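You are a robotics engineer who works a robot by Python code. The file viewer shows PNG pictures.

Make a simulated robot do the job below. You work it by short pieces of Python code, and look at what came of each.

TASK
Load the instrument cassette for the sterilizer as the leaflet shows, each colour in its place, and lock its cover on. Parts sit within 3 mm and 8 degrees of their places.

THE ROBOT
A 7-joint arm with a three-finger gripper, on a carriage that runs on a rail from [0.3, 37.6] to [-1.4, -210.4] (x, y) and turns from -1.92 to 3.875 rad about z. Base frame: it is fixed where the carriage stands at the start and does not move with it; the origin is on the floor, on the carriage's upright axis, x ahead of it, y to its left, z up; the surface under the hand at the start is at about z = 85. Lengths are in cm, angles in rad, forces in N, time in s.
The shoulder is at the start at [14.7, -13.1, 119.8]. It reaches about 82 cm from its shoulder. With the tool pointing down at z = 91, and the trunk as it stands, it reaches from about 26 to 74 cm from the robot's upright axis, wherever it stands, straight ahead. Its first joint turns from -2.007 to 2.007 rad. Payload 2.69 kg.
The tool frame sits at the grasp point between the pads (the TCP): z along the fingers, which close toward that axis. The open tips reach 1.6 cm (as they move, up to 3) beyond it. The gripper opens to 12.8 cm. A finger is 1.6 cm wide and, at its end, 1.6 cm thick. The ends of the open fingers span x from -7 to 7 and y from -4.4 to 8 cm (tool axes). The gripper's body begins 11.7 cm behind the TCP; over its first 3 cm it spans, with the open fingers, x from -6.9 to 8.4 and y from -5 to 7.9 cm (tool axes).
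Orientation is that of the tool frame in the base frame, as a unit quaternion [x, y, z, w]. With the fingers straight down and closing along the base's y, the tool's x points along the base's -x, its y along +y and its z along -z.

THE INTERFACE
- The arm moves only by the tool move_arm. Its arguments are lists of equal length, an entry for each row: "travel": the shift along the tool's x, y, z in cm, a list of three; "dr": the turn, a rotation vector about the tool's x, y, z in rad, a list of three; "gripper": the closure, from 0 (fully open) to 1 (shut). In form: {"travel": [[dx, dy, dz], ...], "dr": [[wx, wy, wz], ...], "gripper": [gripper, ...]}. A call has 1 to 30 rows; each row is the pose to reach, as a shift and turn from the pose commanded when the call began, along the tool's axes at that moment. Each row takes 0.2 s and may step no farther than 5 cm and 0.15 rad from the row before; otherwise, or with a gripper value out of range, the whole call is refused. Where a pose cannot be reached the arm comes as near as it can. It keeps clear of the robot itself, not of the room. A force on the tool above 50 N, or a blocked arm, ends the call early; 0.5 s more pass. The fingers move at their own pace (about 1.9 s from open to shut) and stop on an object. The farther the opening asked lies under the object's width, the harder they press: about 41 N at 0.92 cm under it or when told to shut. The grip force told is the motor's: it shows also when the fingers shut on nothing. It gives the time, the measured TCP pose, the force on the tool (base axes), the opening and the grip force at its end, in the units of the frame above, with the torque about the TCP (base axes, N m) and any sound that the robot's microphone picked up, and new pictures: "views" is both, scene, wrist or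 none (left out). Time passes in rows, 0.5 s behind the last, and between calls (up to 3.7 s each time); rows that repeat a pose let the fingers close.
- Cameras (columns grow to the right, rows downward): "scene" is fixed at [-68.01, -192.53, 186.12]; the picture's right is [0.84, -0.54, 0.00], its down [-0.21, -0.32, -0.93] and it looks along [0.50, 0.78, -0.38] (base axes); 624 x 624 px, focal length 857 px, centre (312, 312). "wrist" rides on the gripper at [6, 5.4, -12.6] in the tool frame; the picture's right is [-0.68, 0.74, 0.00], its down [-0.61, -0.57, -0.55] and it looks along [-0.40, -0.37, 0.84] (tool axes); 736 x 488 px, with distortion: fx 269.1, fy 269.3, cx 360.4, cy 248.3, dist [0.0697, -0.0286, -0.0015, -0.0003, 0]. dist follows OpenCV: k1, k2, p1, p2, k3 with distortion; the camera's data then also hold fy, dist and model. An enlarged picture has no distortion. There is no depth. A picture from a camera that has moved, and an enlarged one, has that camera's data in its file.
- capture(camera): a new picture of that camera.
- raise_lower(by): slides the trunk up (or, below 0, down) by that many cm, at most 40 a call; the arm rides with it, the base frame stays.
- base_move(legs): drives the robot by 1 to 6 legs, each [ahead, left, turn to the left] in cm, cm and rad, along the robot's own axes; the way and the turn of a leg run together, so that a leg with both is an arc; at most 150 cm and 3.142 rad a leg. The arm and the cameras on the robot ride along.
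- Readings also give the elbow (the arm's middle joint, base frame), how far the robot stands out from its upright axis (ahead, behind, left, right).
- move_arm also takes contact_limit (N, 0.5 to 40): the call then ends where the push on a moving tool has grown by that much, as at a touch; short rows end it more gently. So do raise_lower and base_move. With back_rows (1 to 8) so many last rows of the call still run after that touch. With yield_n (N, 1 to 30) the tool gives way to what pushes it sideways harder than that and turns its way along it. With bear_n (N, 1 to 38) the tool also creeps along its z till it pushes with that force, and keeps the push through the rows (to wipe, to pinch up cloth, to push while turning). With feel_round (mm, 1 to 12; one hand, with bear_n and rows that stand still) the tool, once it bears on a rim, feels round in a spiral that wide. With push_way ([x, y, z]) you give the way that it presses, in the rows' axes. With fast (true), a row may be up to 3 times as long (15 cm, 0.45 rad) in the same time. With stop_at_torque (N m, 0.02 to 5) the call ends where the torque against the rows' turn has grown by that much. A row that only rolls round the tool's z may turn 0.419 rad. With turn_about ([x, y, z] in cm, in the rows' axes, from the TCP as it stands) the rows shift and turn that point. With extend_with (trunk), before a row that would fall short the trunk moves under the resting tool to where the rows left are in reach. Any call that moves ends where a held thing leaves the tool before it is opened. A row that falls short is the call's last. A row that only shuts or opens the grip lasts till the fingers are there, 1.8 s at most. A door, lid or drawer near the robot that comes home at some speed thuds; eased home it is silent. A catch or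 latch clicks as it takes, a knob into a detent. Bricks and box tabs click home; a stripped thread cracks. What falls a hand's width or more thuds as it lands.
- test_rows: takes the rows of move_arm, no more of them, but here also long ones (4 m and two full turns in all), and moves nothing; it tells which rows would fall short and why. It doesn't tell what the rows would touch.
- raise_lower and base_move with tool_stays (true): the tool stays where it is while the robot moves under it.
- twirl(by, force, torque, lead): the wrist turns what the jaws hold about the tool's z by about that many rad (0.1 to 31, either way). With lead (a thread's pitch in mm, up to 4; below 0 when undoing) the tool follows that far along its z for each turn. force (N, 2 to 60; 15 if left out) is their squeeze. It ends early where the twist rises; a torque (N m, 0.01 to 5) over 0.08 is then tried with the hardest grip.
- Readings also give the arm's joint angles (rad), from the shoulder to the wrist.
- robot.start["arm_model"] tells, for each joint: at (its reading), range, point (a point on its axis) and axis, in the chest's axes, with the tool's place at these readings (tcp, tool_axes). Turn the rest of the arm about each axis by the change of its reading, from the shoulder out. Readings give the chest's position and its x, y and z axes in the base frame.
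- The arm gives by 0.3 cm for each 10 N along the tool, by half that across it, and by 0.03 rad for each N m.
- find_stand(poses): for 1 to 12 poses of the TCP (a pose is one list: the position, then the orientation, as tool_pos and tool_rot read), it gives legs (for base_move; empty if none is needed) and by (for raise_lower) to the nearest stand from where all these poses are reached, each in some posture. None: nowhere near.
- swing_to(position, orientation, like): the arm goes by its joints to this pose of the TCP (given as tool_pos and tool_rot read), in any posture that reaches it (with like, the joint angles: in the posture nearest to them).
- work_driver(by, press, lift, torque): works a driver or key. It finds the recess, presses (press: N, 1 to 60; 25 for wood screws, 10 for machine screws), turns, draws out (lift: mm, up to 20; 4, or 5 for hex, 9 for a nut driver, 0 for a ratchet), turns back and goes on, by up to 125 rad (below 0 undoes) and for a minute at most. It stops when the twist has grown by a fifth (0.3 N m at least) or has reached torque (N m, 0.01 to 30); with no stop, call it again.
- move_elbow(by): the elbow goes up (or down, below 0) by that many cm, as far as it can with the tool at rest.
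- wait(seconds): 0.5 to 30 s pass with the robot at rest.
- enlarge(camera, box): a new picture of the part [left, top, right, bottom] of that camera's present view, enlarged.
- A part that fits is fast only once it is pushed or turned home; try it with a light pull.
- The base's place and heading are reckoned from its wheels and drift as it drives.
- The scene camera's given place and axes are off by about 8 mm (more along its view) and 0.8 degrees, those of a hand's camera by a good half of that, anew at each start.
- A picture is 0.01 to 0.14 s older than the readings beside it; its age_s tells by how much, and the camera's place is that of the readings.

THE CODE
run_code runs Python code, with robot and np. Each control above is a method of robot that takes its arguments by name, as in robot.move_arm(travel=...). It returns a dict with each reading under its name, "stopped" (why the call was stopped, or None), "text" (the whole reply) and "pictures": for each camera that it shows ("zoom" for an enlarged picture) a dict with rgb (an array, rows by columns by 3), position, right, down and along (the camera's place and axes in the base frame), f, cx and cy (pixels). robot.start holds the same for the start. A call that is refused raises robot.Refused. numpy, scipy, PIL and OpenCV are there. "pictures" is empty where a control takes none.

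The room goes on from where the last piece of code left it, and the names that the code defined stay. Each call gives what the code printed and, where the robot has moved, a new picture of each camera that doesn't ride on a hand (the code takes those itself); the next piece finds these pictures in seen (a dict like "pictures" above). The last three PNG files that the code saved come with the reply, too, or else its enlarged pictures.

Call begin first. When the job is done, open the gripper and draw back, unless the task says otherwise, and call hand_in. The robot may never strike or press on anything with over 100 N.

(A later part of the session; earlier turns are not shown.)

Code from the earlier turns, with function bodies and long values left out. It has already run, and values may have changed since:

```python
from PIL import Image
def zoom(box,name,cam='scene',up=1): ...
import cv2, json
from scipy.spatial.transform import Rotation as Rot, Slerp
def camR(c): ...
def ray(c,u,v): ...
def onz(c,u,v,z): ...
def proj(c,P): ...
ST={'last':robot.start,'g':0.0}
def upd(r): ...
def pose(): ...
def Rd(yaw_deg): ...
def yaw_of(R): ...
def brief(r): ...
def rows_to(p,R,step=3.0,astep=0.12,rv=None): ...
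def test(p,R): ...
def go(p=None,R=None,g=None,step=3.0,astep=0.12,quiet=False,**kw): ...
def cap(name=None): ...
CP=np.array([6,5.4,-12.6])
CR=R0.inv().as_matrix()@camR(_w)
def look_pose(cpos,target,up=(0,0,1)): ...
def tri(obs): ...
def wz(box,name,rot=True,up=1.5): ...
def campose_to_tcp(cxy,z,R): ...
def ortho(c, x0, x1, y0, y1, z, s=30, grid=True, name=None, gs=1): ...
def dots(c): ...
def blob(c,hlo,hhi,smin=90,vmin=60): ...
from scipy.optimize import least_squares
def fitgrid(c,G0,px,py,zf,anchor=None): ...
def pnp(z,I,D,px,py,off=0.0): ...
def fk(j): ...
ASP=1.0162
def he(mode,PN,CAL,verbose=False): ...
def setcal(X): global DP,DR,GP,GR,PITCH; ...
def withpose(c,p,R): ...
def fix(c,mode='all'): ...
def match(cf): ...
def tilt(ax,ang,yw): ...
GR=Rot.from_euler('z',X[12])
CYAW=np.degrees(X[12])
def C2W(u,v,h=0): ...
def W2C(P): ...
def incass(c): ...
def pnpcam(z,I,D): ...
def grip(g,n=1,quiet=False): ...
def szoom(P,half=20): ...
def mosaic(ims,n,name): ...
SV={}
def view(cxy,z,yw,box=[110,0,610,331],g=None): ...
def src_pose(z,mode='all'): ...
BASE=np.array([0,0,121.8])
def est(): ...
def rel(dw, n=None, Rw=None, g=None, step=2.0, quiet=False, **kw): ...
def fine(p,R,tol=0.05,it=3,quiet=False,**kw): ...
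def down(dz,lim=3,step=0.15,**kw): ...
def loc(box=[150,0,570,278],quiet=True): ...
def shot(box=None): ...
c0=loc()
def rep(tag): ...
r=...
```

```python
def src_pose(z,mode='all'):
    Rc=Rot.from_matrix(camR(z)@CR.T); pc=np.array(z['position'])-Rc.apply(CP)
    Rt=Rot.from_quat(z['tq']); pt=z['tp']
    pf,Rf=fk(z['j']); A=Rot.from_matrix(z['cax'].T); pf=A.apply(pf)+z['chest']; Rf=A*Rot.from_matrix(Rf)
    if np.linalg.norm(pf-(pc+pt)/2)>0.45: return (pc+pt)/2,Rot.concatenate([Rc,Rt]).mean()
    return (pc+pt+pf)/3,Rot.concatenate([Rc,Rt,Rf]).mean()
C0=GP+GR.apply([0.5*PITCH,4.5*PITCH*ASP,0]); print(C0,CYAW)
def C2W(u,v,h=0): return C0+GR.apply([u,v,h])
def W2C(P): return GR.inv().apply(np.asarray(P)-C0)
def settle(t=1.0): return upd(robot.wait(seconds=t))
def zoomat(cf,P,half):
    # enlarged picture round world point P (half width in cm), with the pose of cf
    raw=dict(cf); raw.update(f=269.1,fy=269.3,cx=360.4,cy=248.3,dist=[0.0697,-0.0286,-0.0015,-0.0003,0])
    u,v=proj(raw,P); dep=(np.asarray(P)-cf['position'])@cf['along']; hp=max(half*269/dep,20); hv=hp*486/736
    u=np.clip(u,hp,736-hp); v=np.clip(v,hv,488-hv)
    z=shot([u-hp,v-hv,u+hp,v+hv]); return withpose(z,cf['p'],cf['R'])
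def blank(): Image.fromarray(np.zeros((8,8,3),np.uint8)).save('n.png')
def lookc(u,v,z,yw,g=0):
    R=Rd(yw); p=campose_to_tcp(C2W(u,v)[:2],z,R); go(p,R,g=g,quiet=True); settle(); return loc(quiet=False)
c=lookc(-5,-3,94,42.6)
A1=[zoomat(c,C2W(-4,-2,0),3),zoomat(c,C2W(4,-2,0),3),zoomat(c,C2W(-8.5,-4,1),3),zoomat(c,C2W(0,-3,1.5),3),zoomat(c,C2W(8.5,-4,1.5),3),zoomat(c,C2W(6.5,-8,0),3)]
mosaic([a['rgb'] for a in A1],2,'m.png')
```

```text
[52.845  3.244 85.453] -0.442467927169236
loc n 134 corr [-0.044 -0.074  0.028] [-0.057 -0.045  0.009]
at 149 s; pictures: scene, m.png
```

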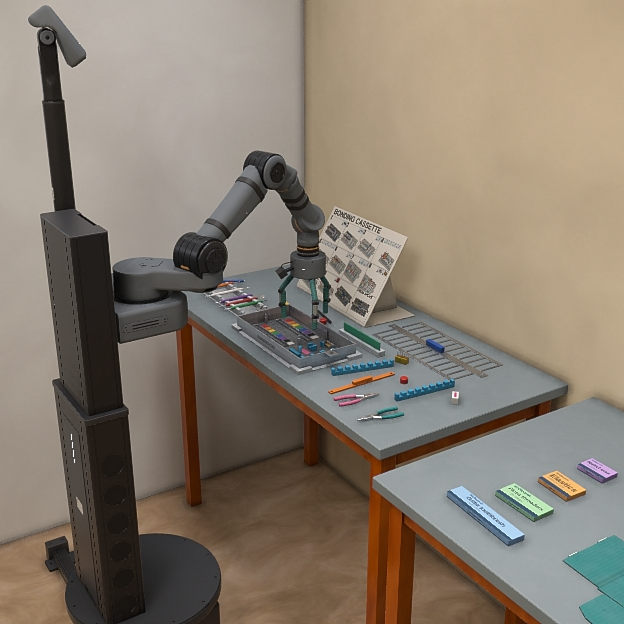

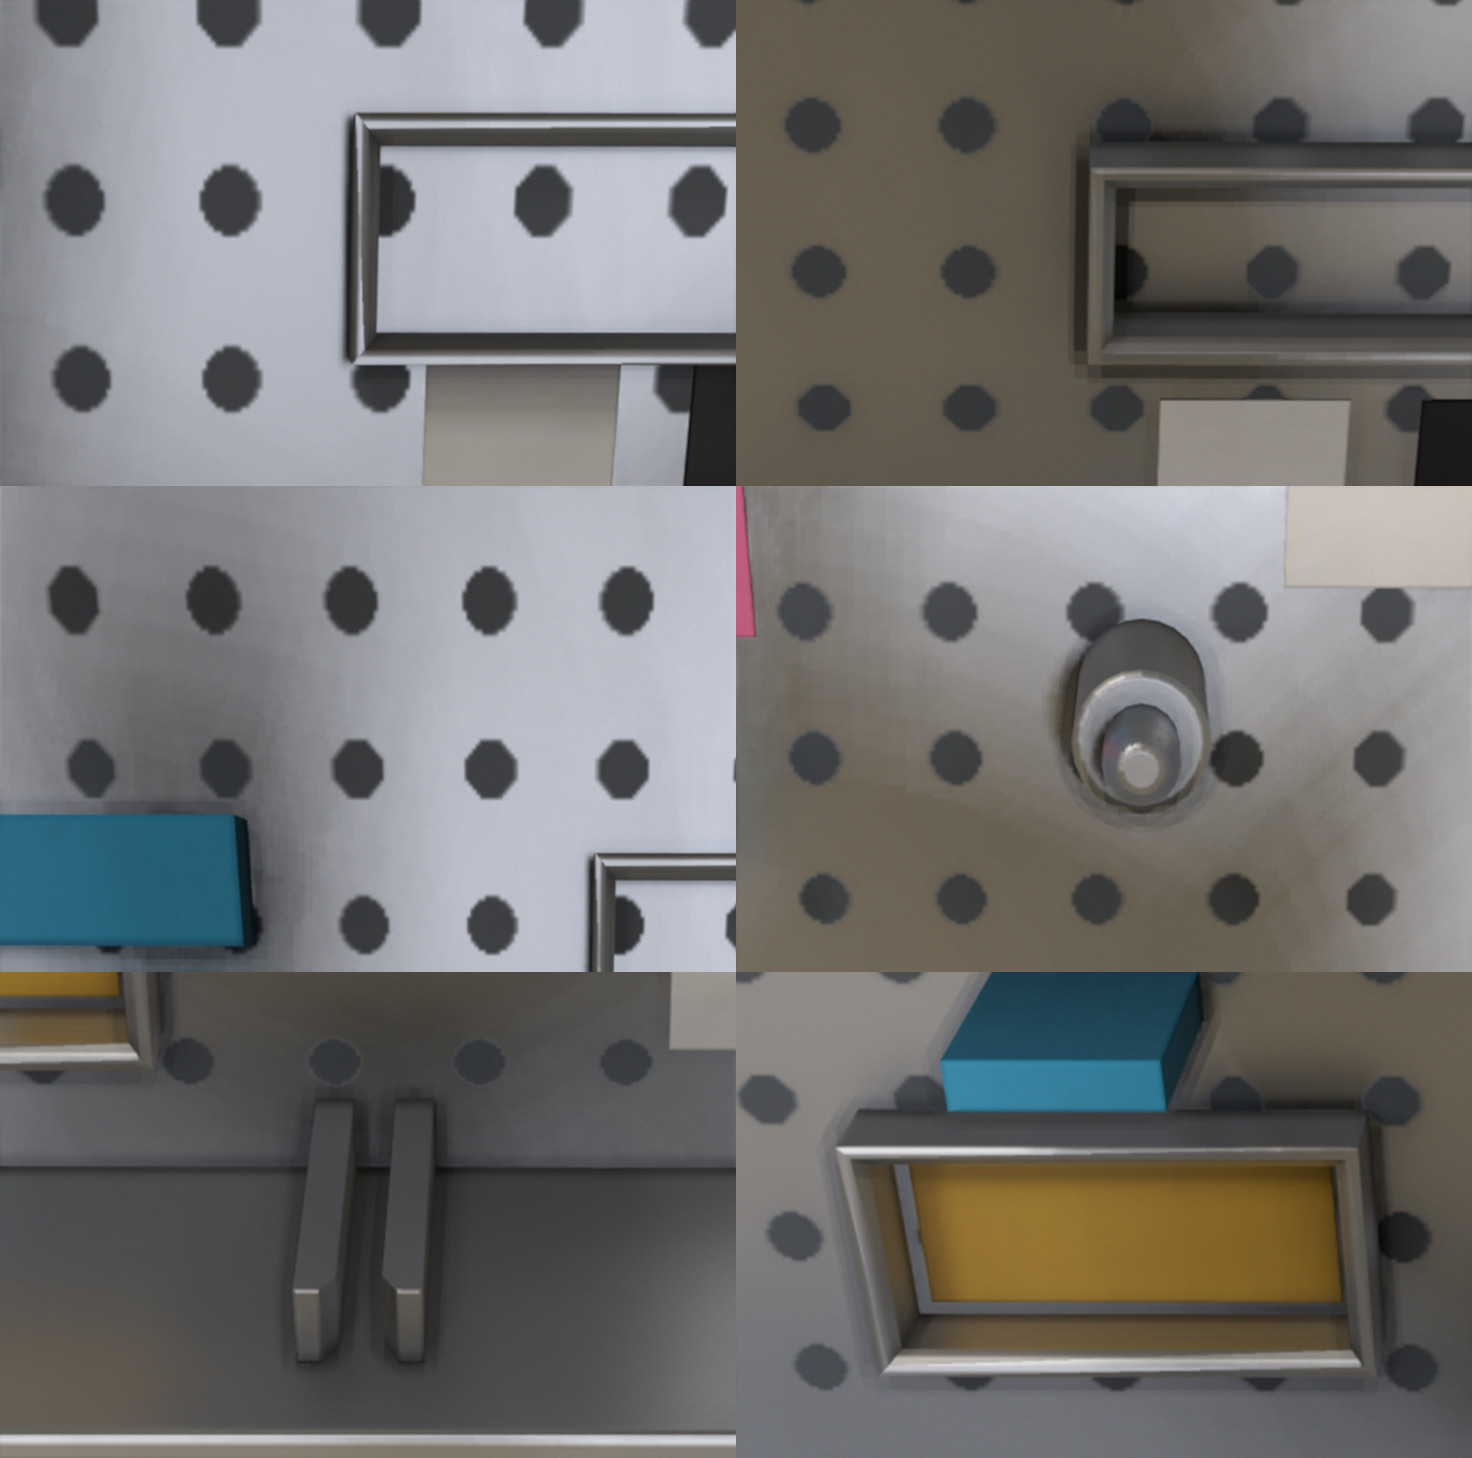

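```python
def pc(c,u,v,h=0): return W2C(onz(c,u+.5,v+.5,C0[2]+h))
def height(c,pb,pt,zb):
    B=onz(c,pb[0]+.5,pb[1]+.5,zb); hs=np.linspace(-1,8,1801); uv=proj(c,B+np.outer(hs,[0,0,1])); e=np.linalg.norm(uv-np.array(pt)-.5,axis=1); i=e.argmin(); return B,hs[i],e[i]
print('near chan',pc(A1[0],379,146),pc(A1[0],376,333),pc(A1[0],357,115,.5),pc(A1[0],355,363,.5))
B,h,e=height(A1[1],(1093-736,143),(1091-736,168),C0[2]); print('far chan',W2C(B),h,e,pc(A1[1],1114-736,313),pc(A1[1],1089-736,364,h))
B,h,e=height(A1[4],(317,1100-972),(295,1290-972),C0[2]); print('slot',W2C(B),h,e,[pc(A1[4],u,1100-972) for u in (317,354,396,434)],[pc(A1[4],u,1290-972,h) for u in (295,319,398,422)],pc(A1[4],200,1167-972))
print('rim', [pc(A1[4],200,1435-972,h) for h in (3,3.5,4)])
B,h,e=height(A1[5],(858-736,1110-972),(837-736,1147-972),C0[2]); print('pocket',W2C(B),h,e,pc(A1[5],1367-736,1110-972),pc(A1[5],920-736,1313-972),pc(A1[5],1347-736,1315-972),pc(A1[5],882-736,1375-972,h),pc(A1[5],1378-736,1375-972,h))
c=lookc(-5,17,94,42.6)
A2=[zoomat(c,C2W(-4,16,0),3),zoomat(c,C2W(4,16,0),3),zoomat(c,C2W(0,16.7,1.5),3),zoomat(c,C2W(0,20,4),3)]
mosaic([a['rgb'] for a in A2],2,'m.png')
```

```text
near chan [-4.622 -1.926  0.   ] [-3.358 -1.918  0.   ] [-4.808 -2.117  0.5  ] [-3.172 -2.099  0.5  ]
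far chan [ 3.179 -2.1    0.   ] 0.56 3.3308460581110113 [ 4.626 -1.903  0.   ] [ 4.833 -2.117  0.56 ]
slot [ 8.317 -4.494  0.   ] 2.845 1.806058158488994 [array([ 8.317, -4.494,  0.   ]), array([ 8.316, -4.178,  0.   ]), array([ 8.315, -3.819,  0.   ]), array([ 8.314, -3.494,  0.   ])] [array([ 8.319, -4.482,  2.845]), array([ 8.319, -4.297,  2.845]), array([ 8.317, -3.688,  2.845]), array([ 8.316, -3.503,  2.845])] [ 8.997 -5.535  0.   ]
rim [array([ 9.609, -5.278,  3.   ]), array([ 9.223, -5.205,  3.5  ]), array([ 8.837, -5.132,  4.   ])]
pocket [ 5.576 -9.824  0.   ] 0.655 1.727434157054325 [ 5.567 -5.778  0.   ] [ 7.417 -9.618  0.   ] [ 7.427 -6.077  0.   ] [ 7.63  -9.8    0.655] [ 7.619 -5.76   0.655]
loc n 67 corr [-0.008 -0.082  0.078] [0.091 0.017 0.038]
at 152 s; pictures: scene, m.png
```

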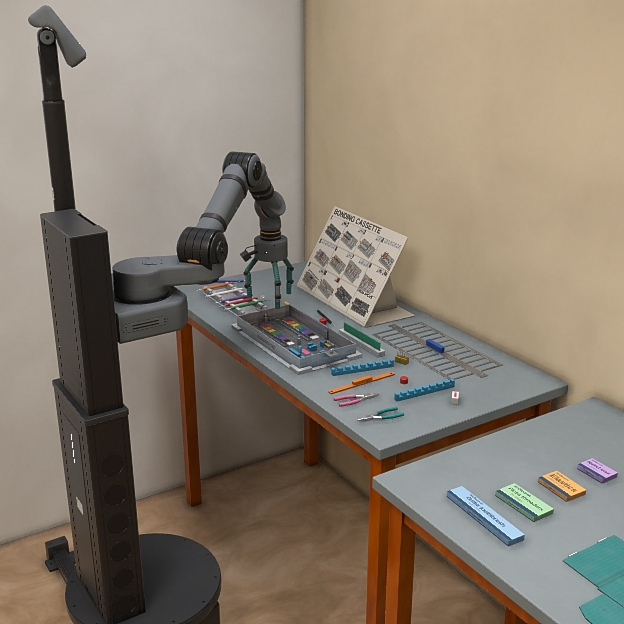

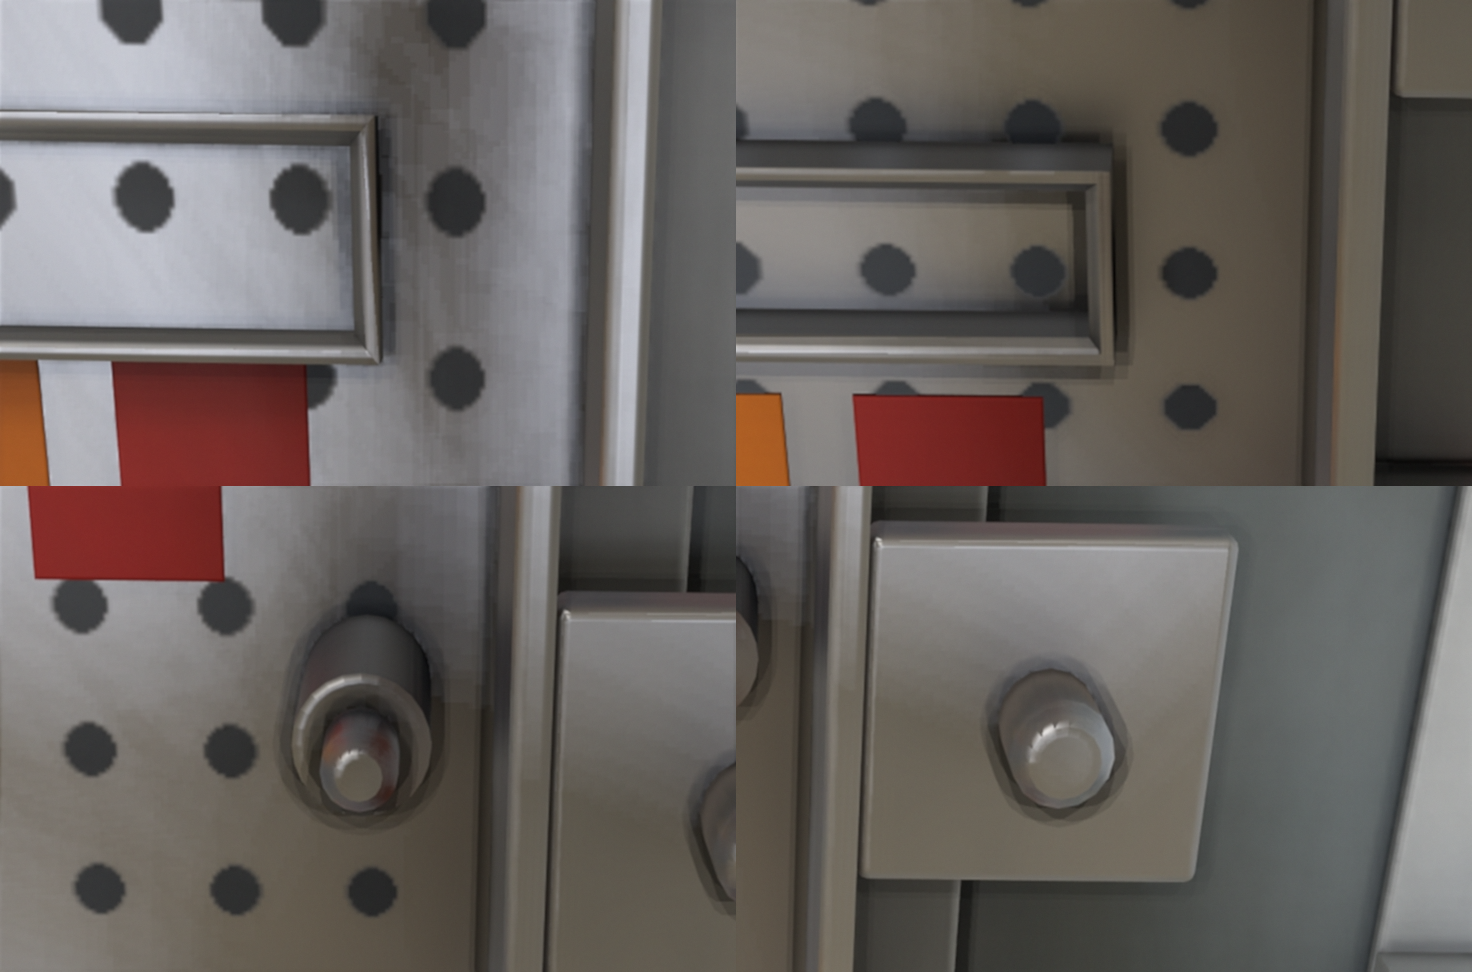

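```python
print(pc(A2[0],350,146),pc(A2[0],354,330),pc(A2[1],1087-736,313),pc(A2[1],1113-736,147), 'wall',pc(A2[0],588,250))
for h in (2.6,2.8,3.0,3.2): print('post tops',h,pc(A2[2],357,776-486,h),pc(A1[3],1141-736,770-486,h))
for h in (1.8,2.0,2.2): print('post shoulders',h,pc(A2[2],362,744-486,h),pc(A1[3],1141-736,744-486,h), pc(A1[3],1072-736,744-486,h),pc(A1[3],1210-736,744-486,h), pc(A1[3],1102-736,750-486,h),pc(A1[3],1181-736,750-486,h))
for h in (3.6,3.8,4.0): print('tab',h,[pc(A2[3],u-736,v-486,h) for u,v in ((872,537),(1239,541),(1195,881),(862,878))])
for h in (4.6,4.8,5.0,5.2): print('pin',h,pc(A2[3],1062-736,760-486,h),pc(A2[3],1008-736,752-486,h-.2),pc(A2[3],1115-736,752-486,h-.2))
go([55,0,99],Rd(42.6),quiet=True)
def lookw(x,y,z,yw,g=0):
    R=Rd(yw); p=campose_to_tcp((x,y),z,R); go(p,R,g=g,quiet=True); settle(); return fix(shot())
c=lookw(52,-22.5,95,42.6)
B1=[zoomat(c,[58,-22.5,86],13),zoomat(c,[51,-21,86],3.5),zoomat(c,[66,-24.5,86],4)]
c=lookw(58.5,-32,95,132.6)
B2=[zoomat(c,[58.5,-22.5,86],12),zoomat(c,[51,-21,86],3.5),zoomat(c,[66,-24.5,86],3.5)]
mosaic([a['rgb'] for ab in zip(B1,B2) for a in ab],2,'m.png')
```

```text
[-4.621 15.873  0.   ] [-3.367 15.868  0.   ] [ 4.635 15.856  0.   ] [ 3.198 16.096  0.   ] wall [-3.951 17.758  0.   ]
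post tops 2.6 [ 0.098 16.641  2.6  ] [ 0.086 -2.698  2.6  ]
post tops 2.8 [ 0.044 16.647  2.8  ] [ 0.039 -2.698  2.8  ]
post tops 3.0 [-0.011 16.652  3.   ] [-0.008 -2.697  3.   ]
post tops 3.2 [-0.065 16.657  3.2  ] [-0.055 -2.697  3.2  ]
post shoulders 1.8 [ 0.064 16.662  1.8  ] [ 0.074 -2.699  1.8  ] [ 0.075 -3.251  1.8  ] [ 0.073 -2.148  1.8  ] [ 0.121 -3.012  1.8  ] [ 0.119 -2.379  1.8  ]
post shoulders 2.0 [ 0.012 16.667  2.   ] [ 0.029 -2.699  2.   ] [ 0.03  -3.245  2.   ] [ 0.028 -2.153  2.   ] [ 0.075 -3.008  2.   ] [ 0.074 -2.382  2.   ]
post shoulders 2.2 [-0.039 16.672  2.2  ] [-0.016 -2.699  2.2  ] [-0.015 -3.239  2.2  ] [-0.017 -2.159  2.2  ] [ 0.03  -3.004  2.2  ] [ 0.028 -2.385  2.2  ]
tab 3.6 [array([-1.337, 18.091,  3.6  ]), array([-1.344, 20.979,  3.6  ]), array([ 1.43 , 20.996,  3.6  ]), array([ 1.437, 18.124,  3.6  ])]
tab 3.8 [array([-1.378, 18.079,  3.8  ]), array([-1.385, 20.933,  3.8  ]), array([ 1.357, 20.95 ,  3.8  ]), array([ 1.364, 18.112,  3.8  ])]
tab 4.0 [array([-1.419, 18.068,  4.   ]), array([-1.426, 20.888,  4.   ]), array([ 1.283, 20.904,  4.   ]), array([ 1.29, 18.1 ,  4.  ])]
pin 4.6 [ 0.093 19.593  4.6  ] [ 0.096 19.191  4.4  ] [ 0.085 20.039  4.4  ]
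pin 4.8 [ 0.031 19.562  4.8  ] [ 0.035 19.165  4.6  ] [ 0.025 20.002  4.6  ]
pin 5.0 [-0.03  19.531  5.   ] [-0.025 19.139  4.8  ] [-0.035 19.966  4.8  ]
pin 5.2 [-0.091 19.5    5.2  ] [-0.086 19.113  5.   ] [-0.096 19.93   5.   ]
at 162 s; pictures: scene, m.png
```

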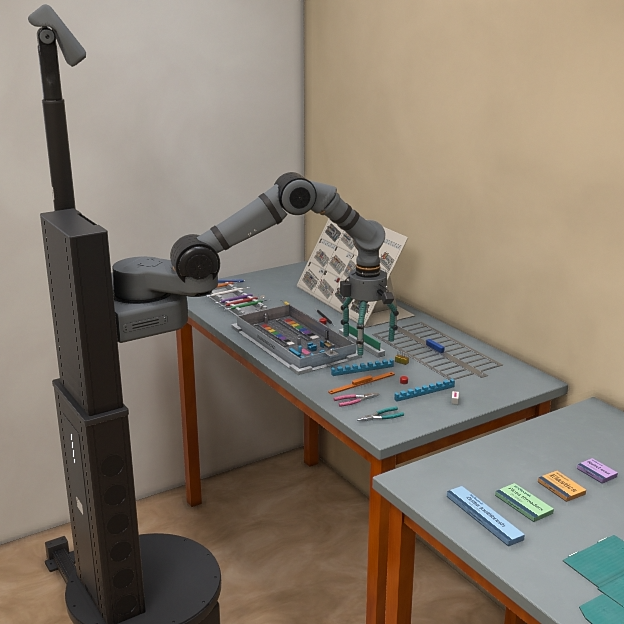

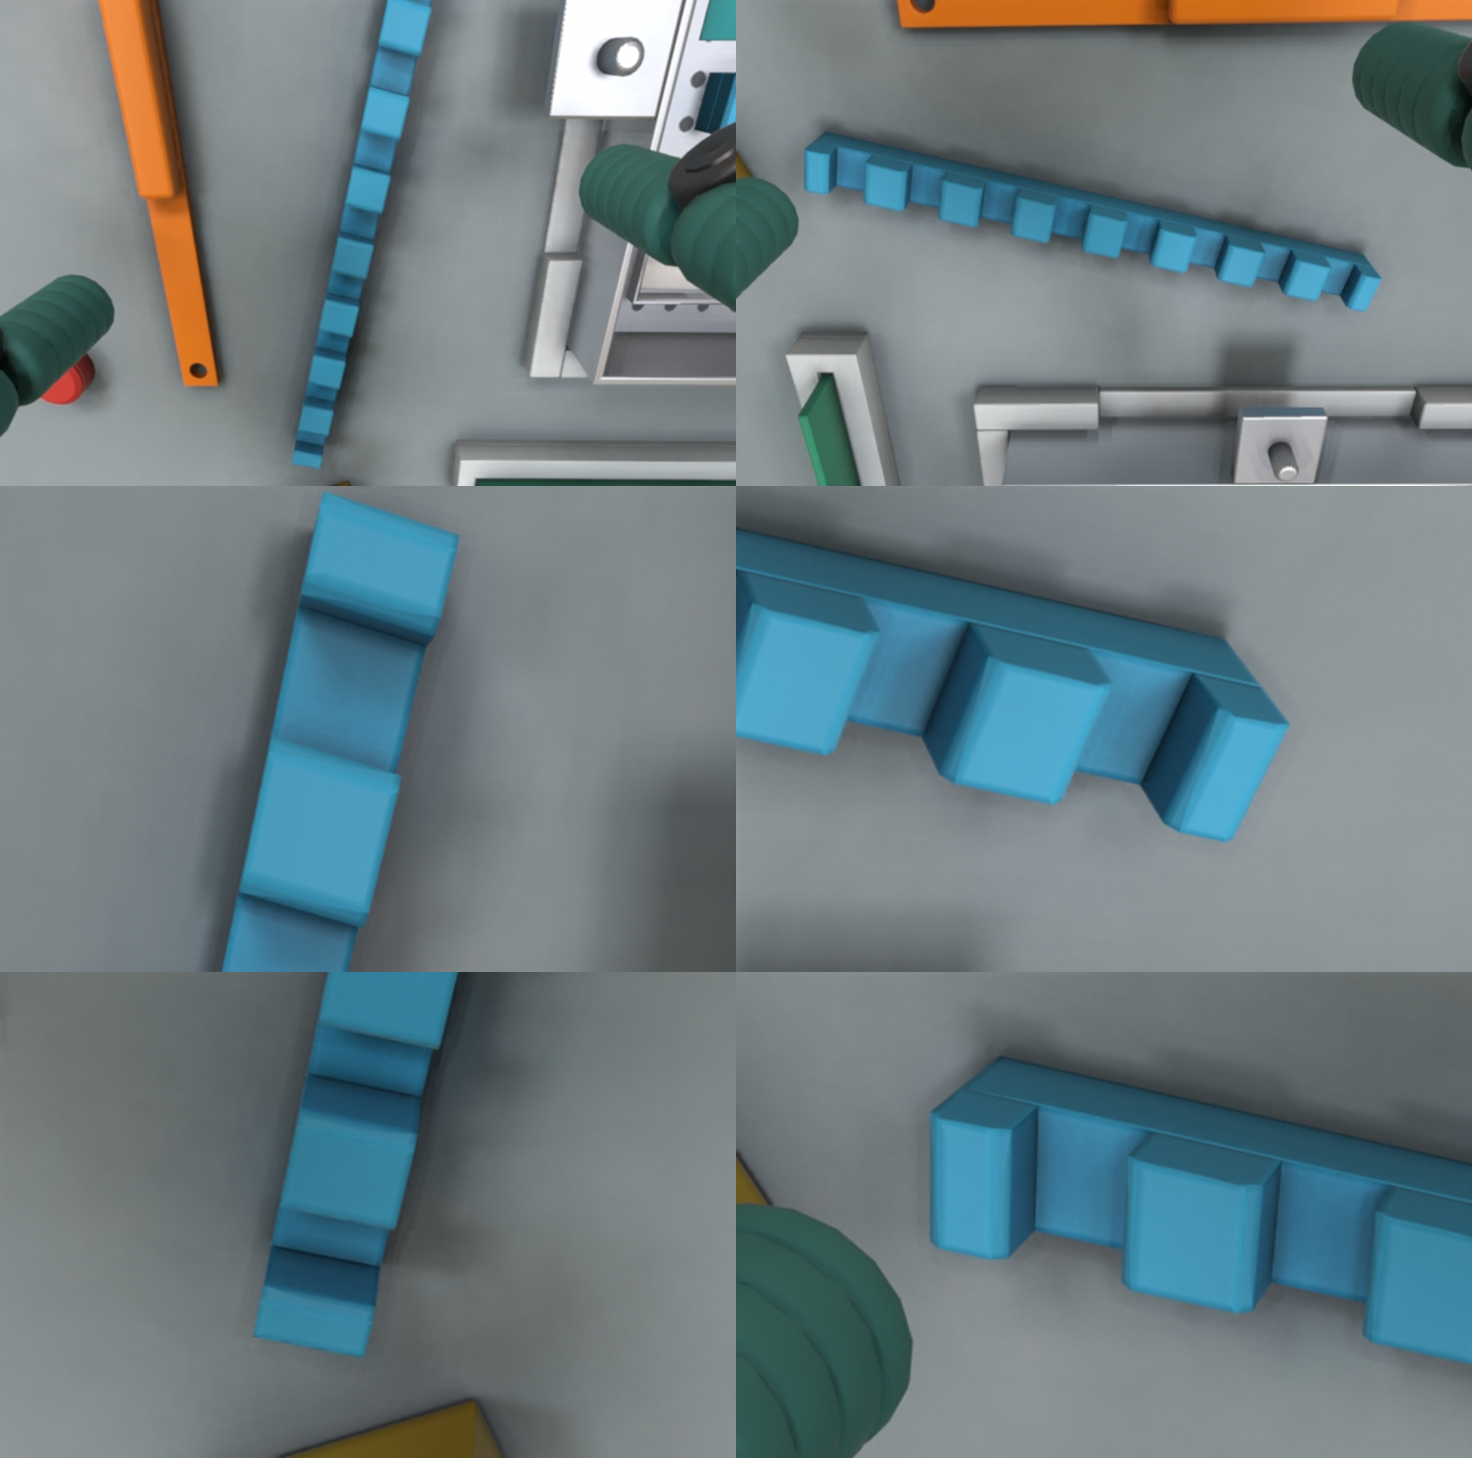

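```python
ZT=84.97
def pw(c,u,v,z): return onz(c,u+.5,v+.5,z)
print(height(B2[1],(1225-736,638-486),(1260-736,686-486),ZT),height(B2[1],(1225-736,638-486),(1289-736,722-486),ZT))
print(height(B2[2],(1002-736,1056-972),(965-736,1091-972),ZT),height(B2[2],(1002-736,1056-972),(932-736,1110-972),ZT))
e1=pw(B2[1],1225-736,638-486,ZT); e2=pw(B2[2],1002-736,1056-972,ZT); print(np.linalg.norm(e2-e1), np.degrees(np.arctan2(*(e2-e1)[1::-1])))
print(tri([(B2[1],1141-736,783-486),(B1[1],427,645-486)]),tri([(B2[1],1192-736,674-486),(B1[1],300,608-486)]))
print(tri([(B2[2],1038-736,1107-972),(B1[2],274,1247-972)]),tri([(B2[2],1035-736,1229-972),(B1[2],380,1266-972)]))
for h in (1.1,1.2): print([pw(B2[1],u-736,v-486,ZT+h) for u,v in ((1192,674),(1141,783),(1090,648),(970,624),(922,736))])
```

```text
(array([ 49.645, -21.461,  84.97 ]), np.float64(1.0750000000000002), np.float64(1.092823181658033)) (array([ 49.645, -21.461,  84.97 ]), np.float64(1.855), np.float64(0.18524080237961119))
(array([ 66.997, -25.699,  84.97 ]), np.float64(1.1), np.float64(3.8586003297812863)) (array([ 66.997, -25.699,  84.97 ]), np.float64(1.8599999999999999), np.float64(2.361374617193696))
17.862490741825503 -13.725824270826221
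(array([ 50.605, -20.485,  86.092]), [array([ 0.6, -0.2]), array([0.2, 0.5])]) (array([ 50.355, -21.646,  86.161]), [array([ 0.9, -0.4]), array([0.3, 0.9])])
(array([ 66.355, -25.528,  86.088]), [array([-0.8,  0.4]), array([-0.5, -0.4])]) (array([ 66.637, -24.385,  86.05 ]), [array([-0.3,  0. ]), array([-0.2,  0.1])])
[array([ 50.321, -21.594,  86.07 ]), array([ 50.597, -20.465,  86.07 ]), array([ 51.314, -21.865,  86.07 ]), array([ 52.457, -22.114,  86.07 ]), array([ 52.753, -20.982,  86.07 ])]
[array([ 50.36, -21.64,  86.17]), array([ 50.634, -20.516,  86.17 ]), array([ 51.349, -21.91 ,  86.17 ]), array([ 52.486, -22.158,  86.17 ]), array([ 52.78 , -21.031,  86.17 ])]
at 162 s; pictures: none, as the robot has not moved
```

```python
def fine(p,R,tol=0.05,atol=0.2,it=4,quiet=False,grid=False,gain=1.0,ztol=None,**kw):
    p=np.array(p,float); settle(1.0)
    for k in range(it+1):
        if grid: c=loc(); pe,Re=c['p'],c['R']
        else: pe,Re=est()
        d=p-pe; dR=R*Re.inv(); a=np.degrees(dR.as_rotvec())
        if not quiet: print('  fine',k,'err',d,a, c['n'] if grid else '')
        if (np.abs(d[:2]).max()<tol and abs(d[2])<(ztol or tol*1.5) and np.abs(a).max()<atol) or k==it: break
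        r=rel(d*gain,Rw=Rot.from_rotvec(np.radians(a*(np.abs(a)>atol*0.5))*gain),quiet=True,**kw)
        if r['stopped']: brief(r); break
        settle(1.0)
    ST['pe']=(pe,Re); return pe,Re
def gw(w): return float(np.clip(1-w/12.8,0,1))
def rgrip(d): return (d+1.6)/1.5
def tipdepth(w): return 3.03-((w/2+0.8)-2.7)**2/15.8
R=Rd(-13.73); r_=rgrip(1.18); ctr=np.array([58.461,-23.007]); ty=R.apply([0,1,0])[:2]
pxy=ctr-ty*r_/4
go([*pxy,97],R,g=gw(4.2),quiet=True); go([*pxy,91.2],R,quiet=True); fine([*pxy,91.2],R)
c=fix(shot([130,20,630,350])); 
def draw(c,pts,col=(255,0,0),closed=True,im=None):
    im=c['rgb'].copy() if im is None else im
    uv=(proj(c,np.array(pts))-.5)*16; cv2.polylines(im,[np.round(uv).astype(np.int32)],closed,col,1,cv2.LINE_AA,4); return im
def rect(ctr,yaw,L,Wd,z):
    a=np.radians(yaw); ex=np.array([np.cos(a),np.sin(a)]); ey=np.array([-ex[1],ex[0]])
    return [[*(np.array(ctr[:2])+sx*L/2*ex+sy*Wd/2*ey),z] for sx,sy in ((1,1),(1,-1),(-1,-1),(-1,1))]
def circ(ctr,r,z): return [[ctr[0]+r*np.cos(a),ctr[1]+r*np.sin(a),z] for a in np.linspace(0,2*np.pi,36)]
def fingers(p,R,w):
    r=w/2+0.8; return [p+R.apply([r*np.cos(a),r*np.sin(a),tipdepth(w)]) for a in np.radians([90,210,330])]
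im=draw(c,rect(ctr,-13.73,17.75,1.18,ZT+1.87))
for f in fingers(c['p'],c['R'],4.2): im=draw(c,circ(f,0.8,f[2]),(255,255,0),im=im)
Image.fromarray(im).resize((1472,972),Image.LANCZOS).save('w.png')
```

```text
fine 0 err [ 0.013  0.183 -0.085] [-0.096  0.096 -0.258] 
  fine 1 err [-0.091 -0.031 -0.079] [-0.078  0.052  0.179] 
  fine 2 err [ 0.025  0.035 -0.032] [-0.06   0.049  0.195]
at 171 s; pictures: scene, w.png
```

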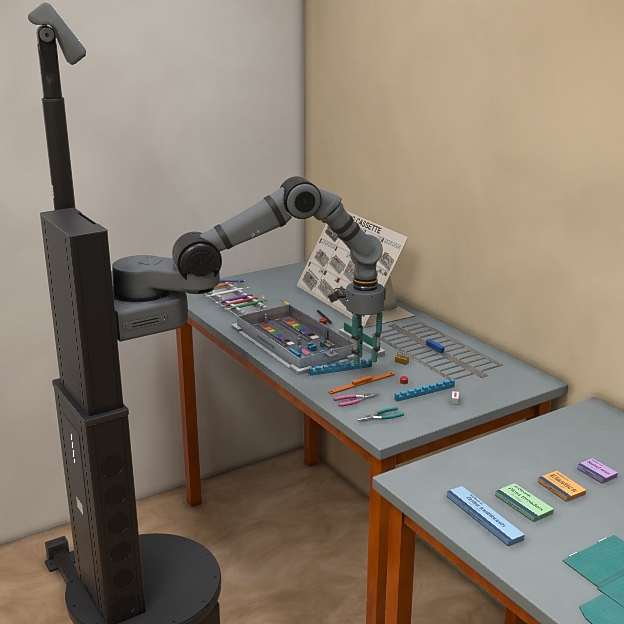

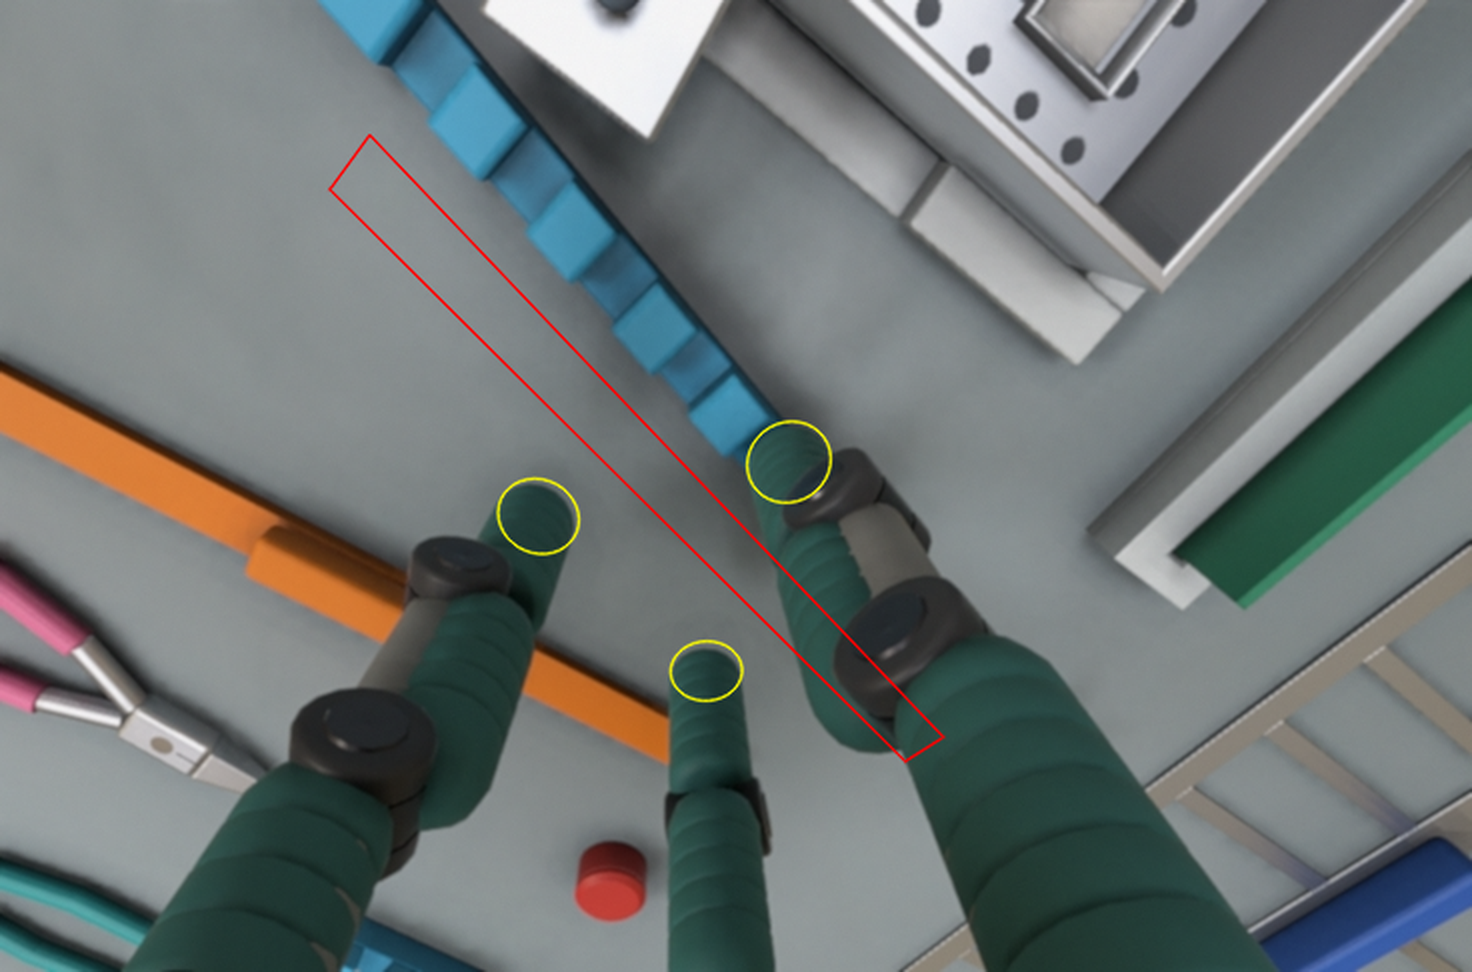

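```python
print(ST['last']['text'])
rel([0,0,6],g=gw(4.2)); grip(0,2,True)
zoom([290,330,420,430],'s.png',up=1.5)
c=lookw(45,-24,101,42.6)
SV['r2']=zoomat(c,[54,-24,85],20)
ortho(SV['r2'],40,76,-42,-10,ZT,s=30,name='o1.png',gs=2)
```

```text
time_s: 171.5
tool_pos: [58.23, -23.54, 91.15]
tool_rot: [0.122, 0.993, 0.0, 0.0]
force: [0.2, -0.2, 0.2]
mean force: [0.03, -0.12, -0.06]
ft_torque: [-0.01, -0.02, -0.02]
gripper_width: 4.17
finger_force: 0.1
joint angles: [0.881, -0.618, 0.993, 1.442, -0.211, 0.82, -0.237]
elbow: [40.76, -18.51, 134.47]
trunk travel left (down, up): [-83.4, 15.6]
robot x, y, heading: [-0.36, 0.07, -0.001]
stands out: [65.5, 21.8, 58.7, 231.4]
chest position: [-0.07, 0.01, 121.94]
chest axes: [[1.0, 0.0, 0.0], [0.0, 1.0, 0.0], [0.0, 0.0, 1.0]]
t 172.7 pos [ 58.21 -23.42  96.92] yaw -13.9 z [ 0.002 -0.    -1.   ] F [0.0, 0.0, -0.1] T [-0.01, -0.02, 0.04] w 4.17 ff 0.0 stop None
at 177 s; pictures: scene, s.png, o1.png
```

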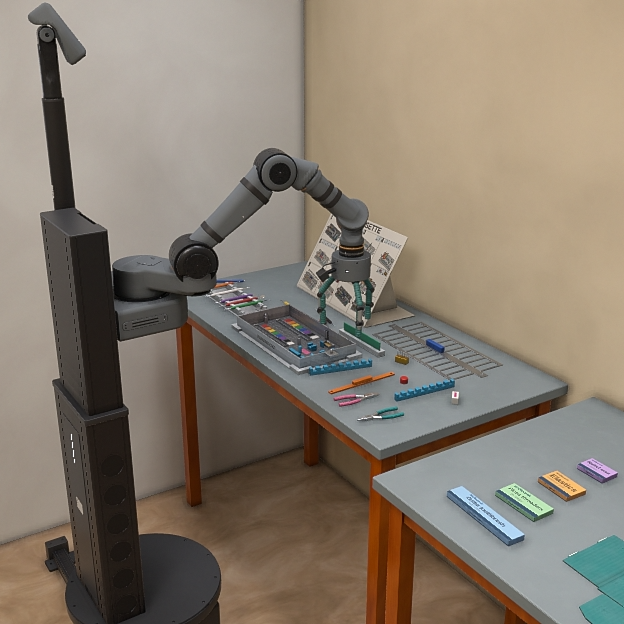

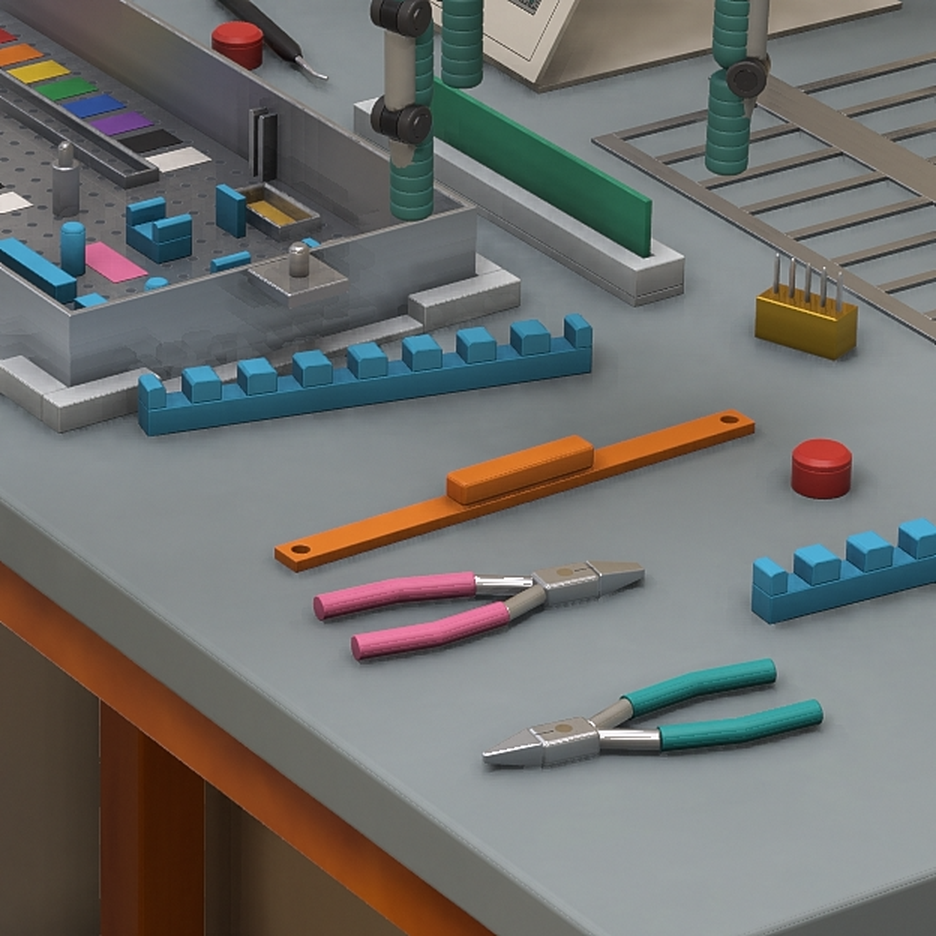

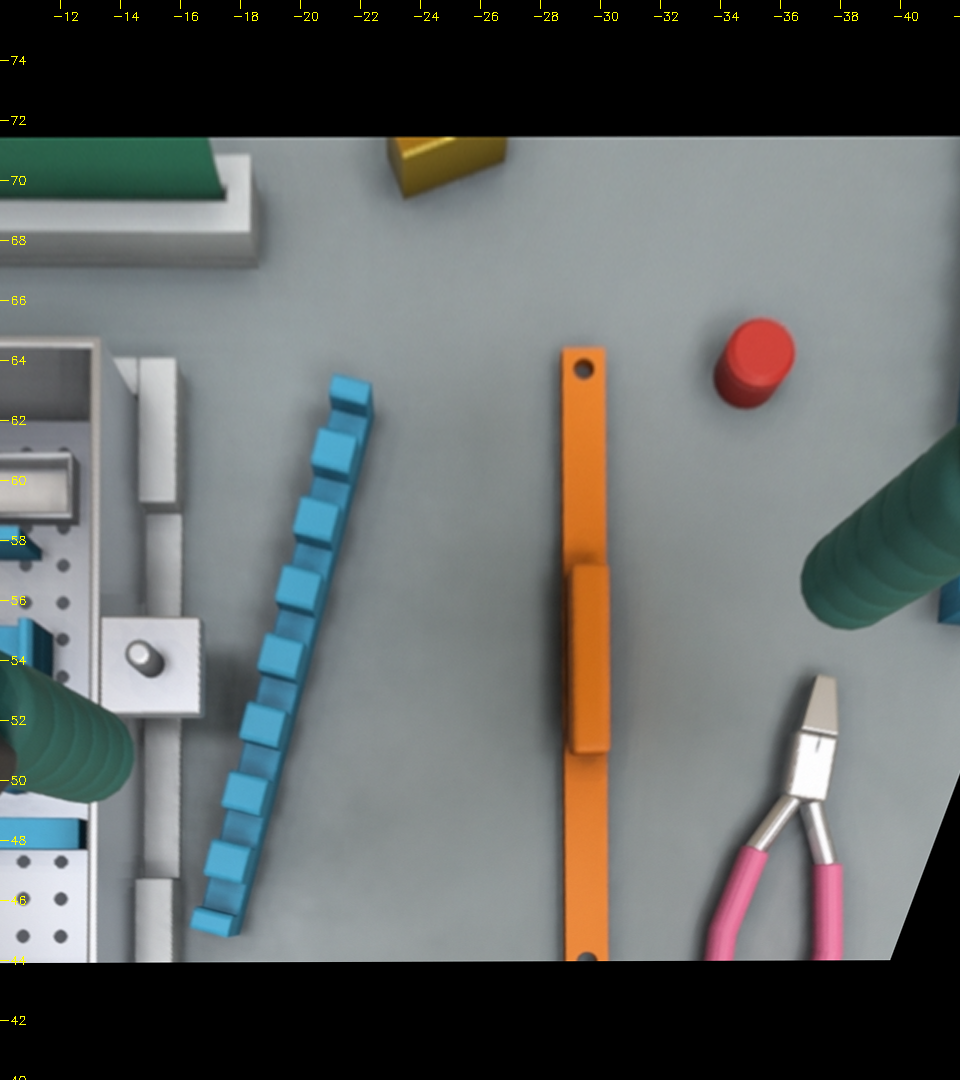

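```python
def hsvmask(rgb,h0,h1,smin=80,vmin=40,vmax=255,smax=255):
    hsv=cv2.cvtColor(cv2.GaussianBlur(rgb,(0,0),0.8),cv2.COLOR_RGB2HSV); H=hsv[...,0]
    hm=((H>=h0)&(H<=h1)) if h0<=h1 else ((H>=h0)|(H<=h1))
    return (hm&(hsv[...,1]>=smin)&(hsv[...,1]<=smax)&(hsv[...,2]>=vmin)&(hsv[...,2]<=vmax))
def fingermask(rgb):
    m=hsvmask(rgb,72,92,85,15,135)|hsvmask(rgb,0,179,0,0,50)
    return cv2.morphologyEx(m.astype(np.uint8),cv2.MORPH_OPEN,np.ones((3,3),np.uint8))
def boxpts(x0,x1,y0,y1,z0,z1): return np.array([[x,y,z] for x in (x0,x1) for y in (y0,y1) for z in (z0,z1)],float)
def polys(c,parts,p,R):
    out=[]
    for P in parts:
        uv=proj(c,R.apply(P)+p); h=cv2.convexHull(uv.astype(np.float32),returnPoints=False)[:,0]; out.append(uv[h])
    return out
def sdist(pl,pts):
    best=np.full(len(pts),1e9)
    for q in pl:
        e=np.roll(q,-1,0)-q; L=np.linalg.norm(e,axis=1); k=L>1e-6; e=e[k];q2=q[k];L=L[k]
        n=np.c_[e[:,1],-e[:,0]]/L[:,None]
        if ((q.mean(0)-q2)*n).sum(1).mean()>0: n=-n
        best=np.minimum(best,((pts@n.T)-(q2*n).sum(1)).max(1))
    return best
def cpts(c,mask,ign=None):
    m=cv2.morphologyEx(mask.astype(np.uint8),cv2.MORPH_OPEN,np.ones((3,3),np.uint8))
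    cs,_=cv2.findContours(m,cv2.RETR_LIST,cv2.CHAIN_APPROX_NONE)
    cs=[k[:,0] for k in cs if len(k)>25]
    if not cs: return np.zeros((0,2))
    P=np.vstack(cs); H,W=m.shape
    ok=(P[:,0]>1)&(P[:,1]>1)&(P[:,0]<W-2)&(P[:,1]<H-2)
    if ign is None: ign=fingermask(c['rgb'])&~m
    ign=cv2.dilate(ign.astype(np.uint8),np.ones((9,9),np.uint8)); ok&=ign[P[:,1],P[:,0]]==0
    return P[ok]+0.5
def silfit(cams,parts,p0,R0_,maskfn,free=(0,1,5),name='f.png',gate=(40,12,5),frame=None,ignfn=None,prior=None):
    # params: shifts along the object's axes, turns about them; last: edge bias in px
    PTS=[cpts(c,maskfn(c['rgb']),None if ignfn is None else ignfn(c['rgb'])) for c in cams]; free=list(free); p0=np.array(p0,float)
    def P(x):
        f=np.zeros(6); f[free]=x[:len(free)]; return p0+R0_.apply(f[:3]),R0_*Rot.from_rotvec(f[3:]*0.1)
    x=np.zeros(len(free)+1)
    for g in gate:
        sel=[pts[np.abs(sdist(polys(c,parts,*P(x)),pts)-x[-1])<g][::2] for c,pts in zip(cams,PTS)]
        def res(x):
            pr=x[:-1]/(3 if prior is None else np.array(prior))
            return np.concatenate([sdist(polys(c,parts,*P(x)),s)-x[-1] for c,s in zip(cams,sel)]+[[x[-1]*3],pr])
        s=least_squares(res,x,loss='cauchy',f_scale=g/4,diff_step=None,x_scale=0.1); x=s.x
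    p,R=P(x); ims=[]
    for c,sl in zip(cams,sel):
        im=c['rgb'].copy()
        for q in polys(c,parts,p,R): cv2.polylines(im,[np.round((q-.5)*16).astype(np.int32)],True,(255,0,0),1,cv2.LINE_AA,4)
        for u,v in sl[::3].astype(int): im[v,u]=(255,255,0)
        ims.append(im)
    if name: mosaic(ims,min(2,len(ims)),name)
    print('fit',p,'rpy',R.as_euler('xyz',degrees=True),'n',[len(k) for k in sel],'med|e| %.2f'%np.median(np.abs(s.fun)),'bias %.2f'%x[-1])
    return p,R
def Rz(d): return Rot.from_euler('z',d,degrees=True)
def rackparts(L=17.75,Wd=1.19,hb=1.1,ht=1.87,sw=1.03):
    parts=[boxpts(-L/2,L/2,-Wd/2,Wd/2,0,hb)]
    for i in range(-4,5):
        x0=max(-L/2,i*2.2-(2.2-sw)/2); x1=min(L/2,i*2.2+(2.2-sw)/2)
        parts.append(np.vstack([boxpts(x0,x1,-Wd/2,Wd/2,hb,ht-.12),boxpts(x0+.1,x1-.1,-Wd/2+.02,Wd/2-.02,hb,ht)]))
    return parts
RACK=rackparts(); mblue=lambda rgb: hsvmask(rgb,95,106,105,50)
p,R=silfit(B1+B2,RACK,[58.46,-23,ZT],Rz(-13.7),mblue,free=(0,1,2,5),name='f0.png')
p,R=silfit([SV['r2']],RACK,[53.55,-19.65,ZT],Rz(-14.5),mblue)
```

```text
fit [ 58.502 -23.026  85.12 ] rpy [  0.      0.    -13.635] n [439, 457, 363, 646, 622, 559] med|e| 0.81 bias 0.68
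fit [ 53.593 -19.621  84.97 ] rpy [  0.      0.    -14.584] n [394] med|e| 0.39 bias -0.12
at 177 s; pictures: f0.png, f.png
```

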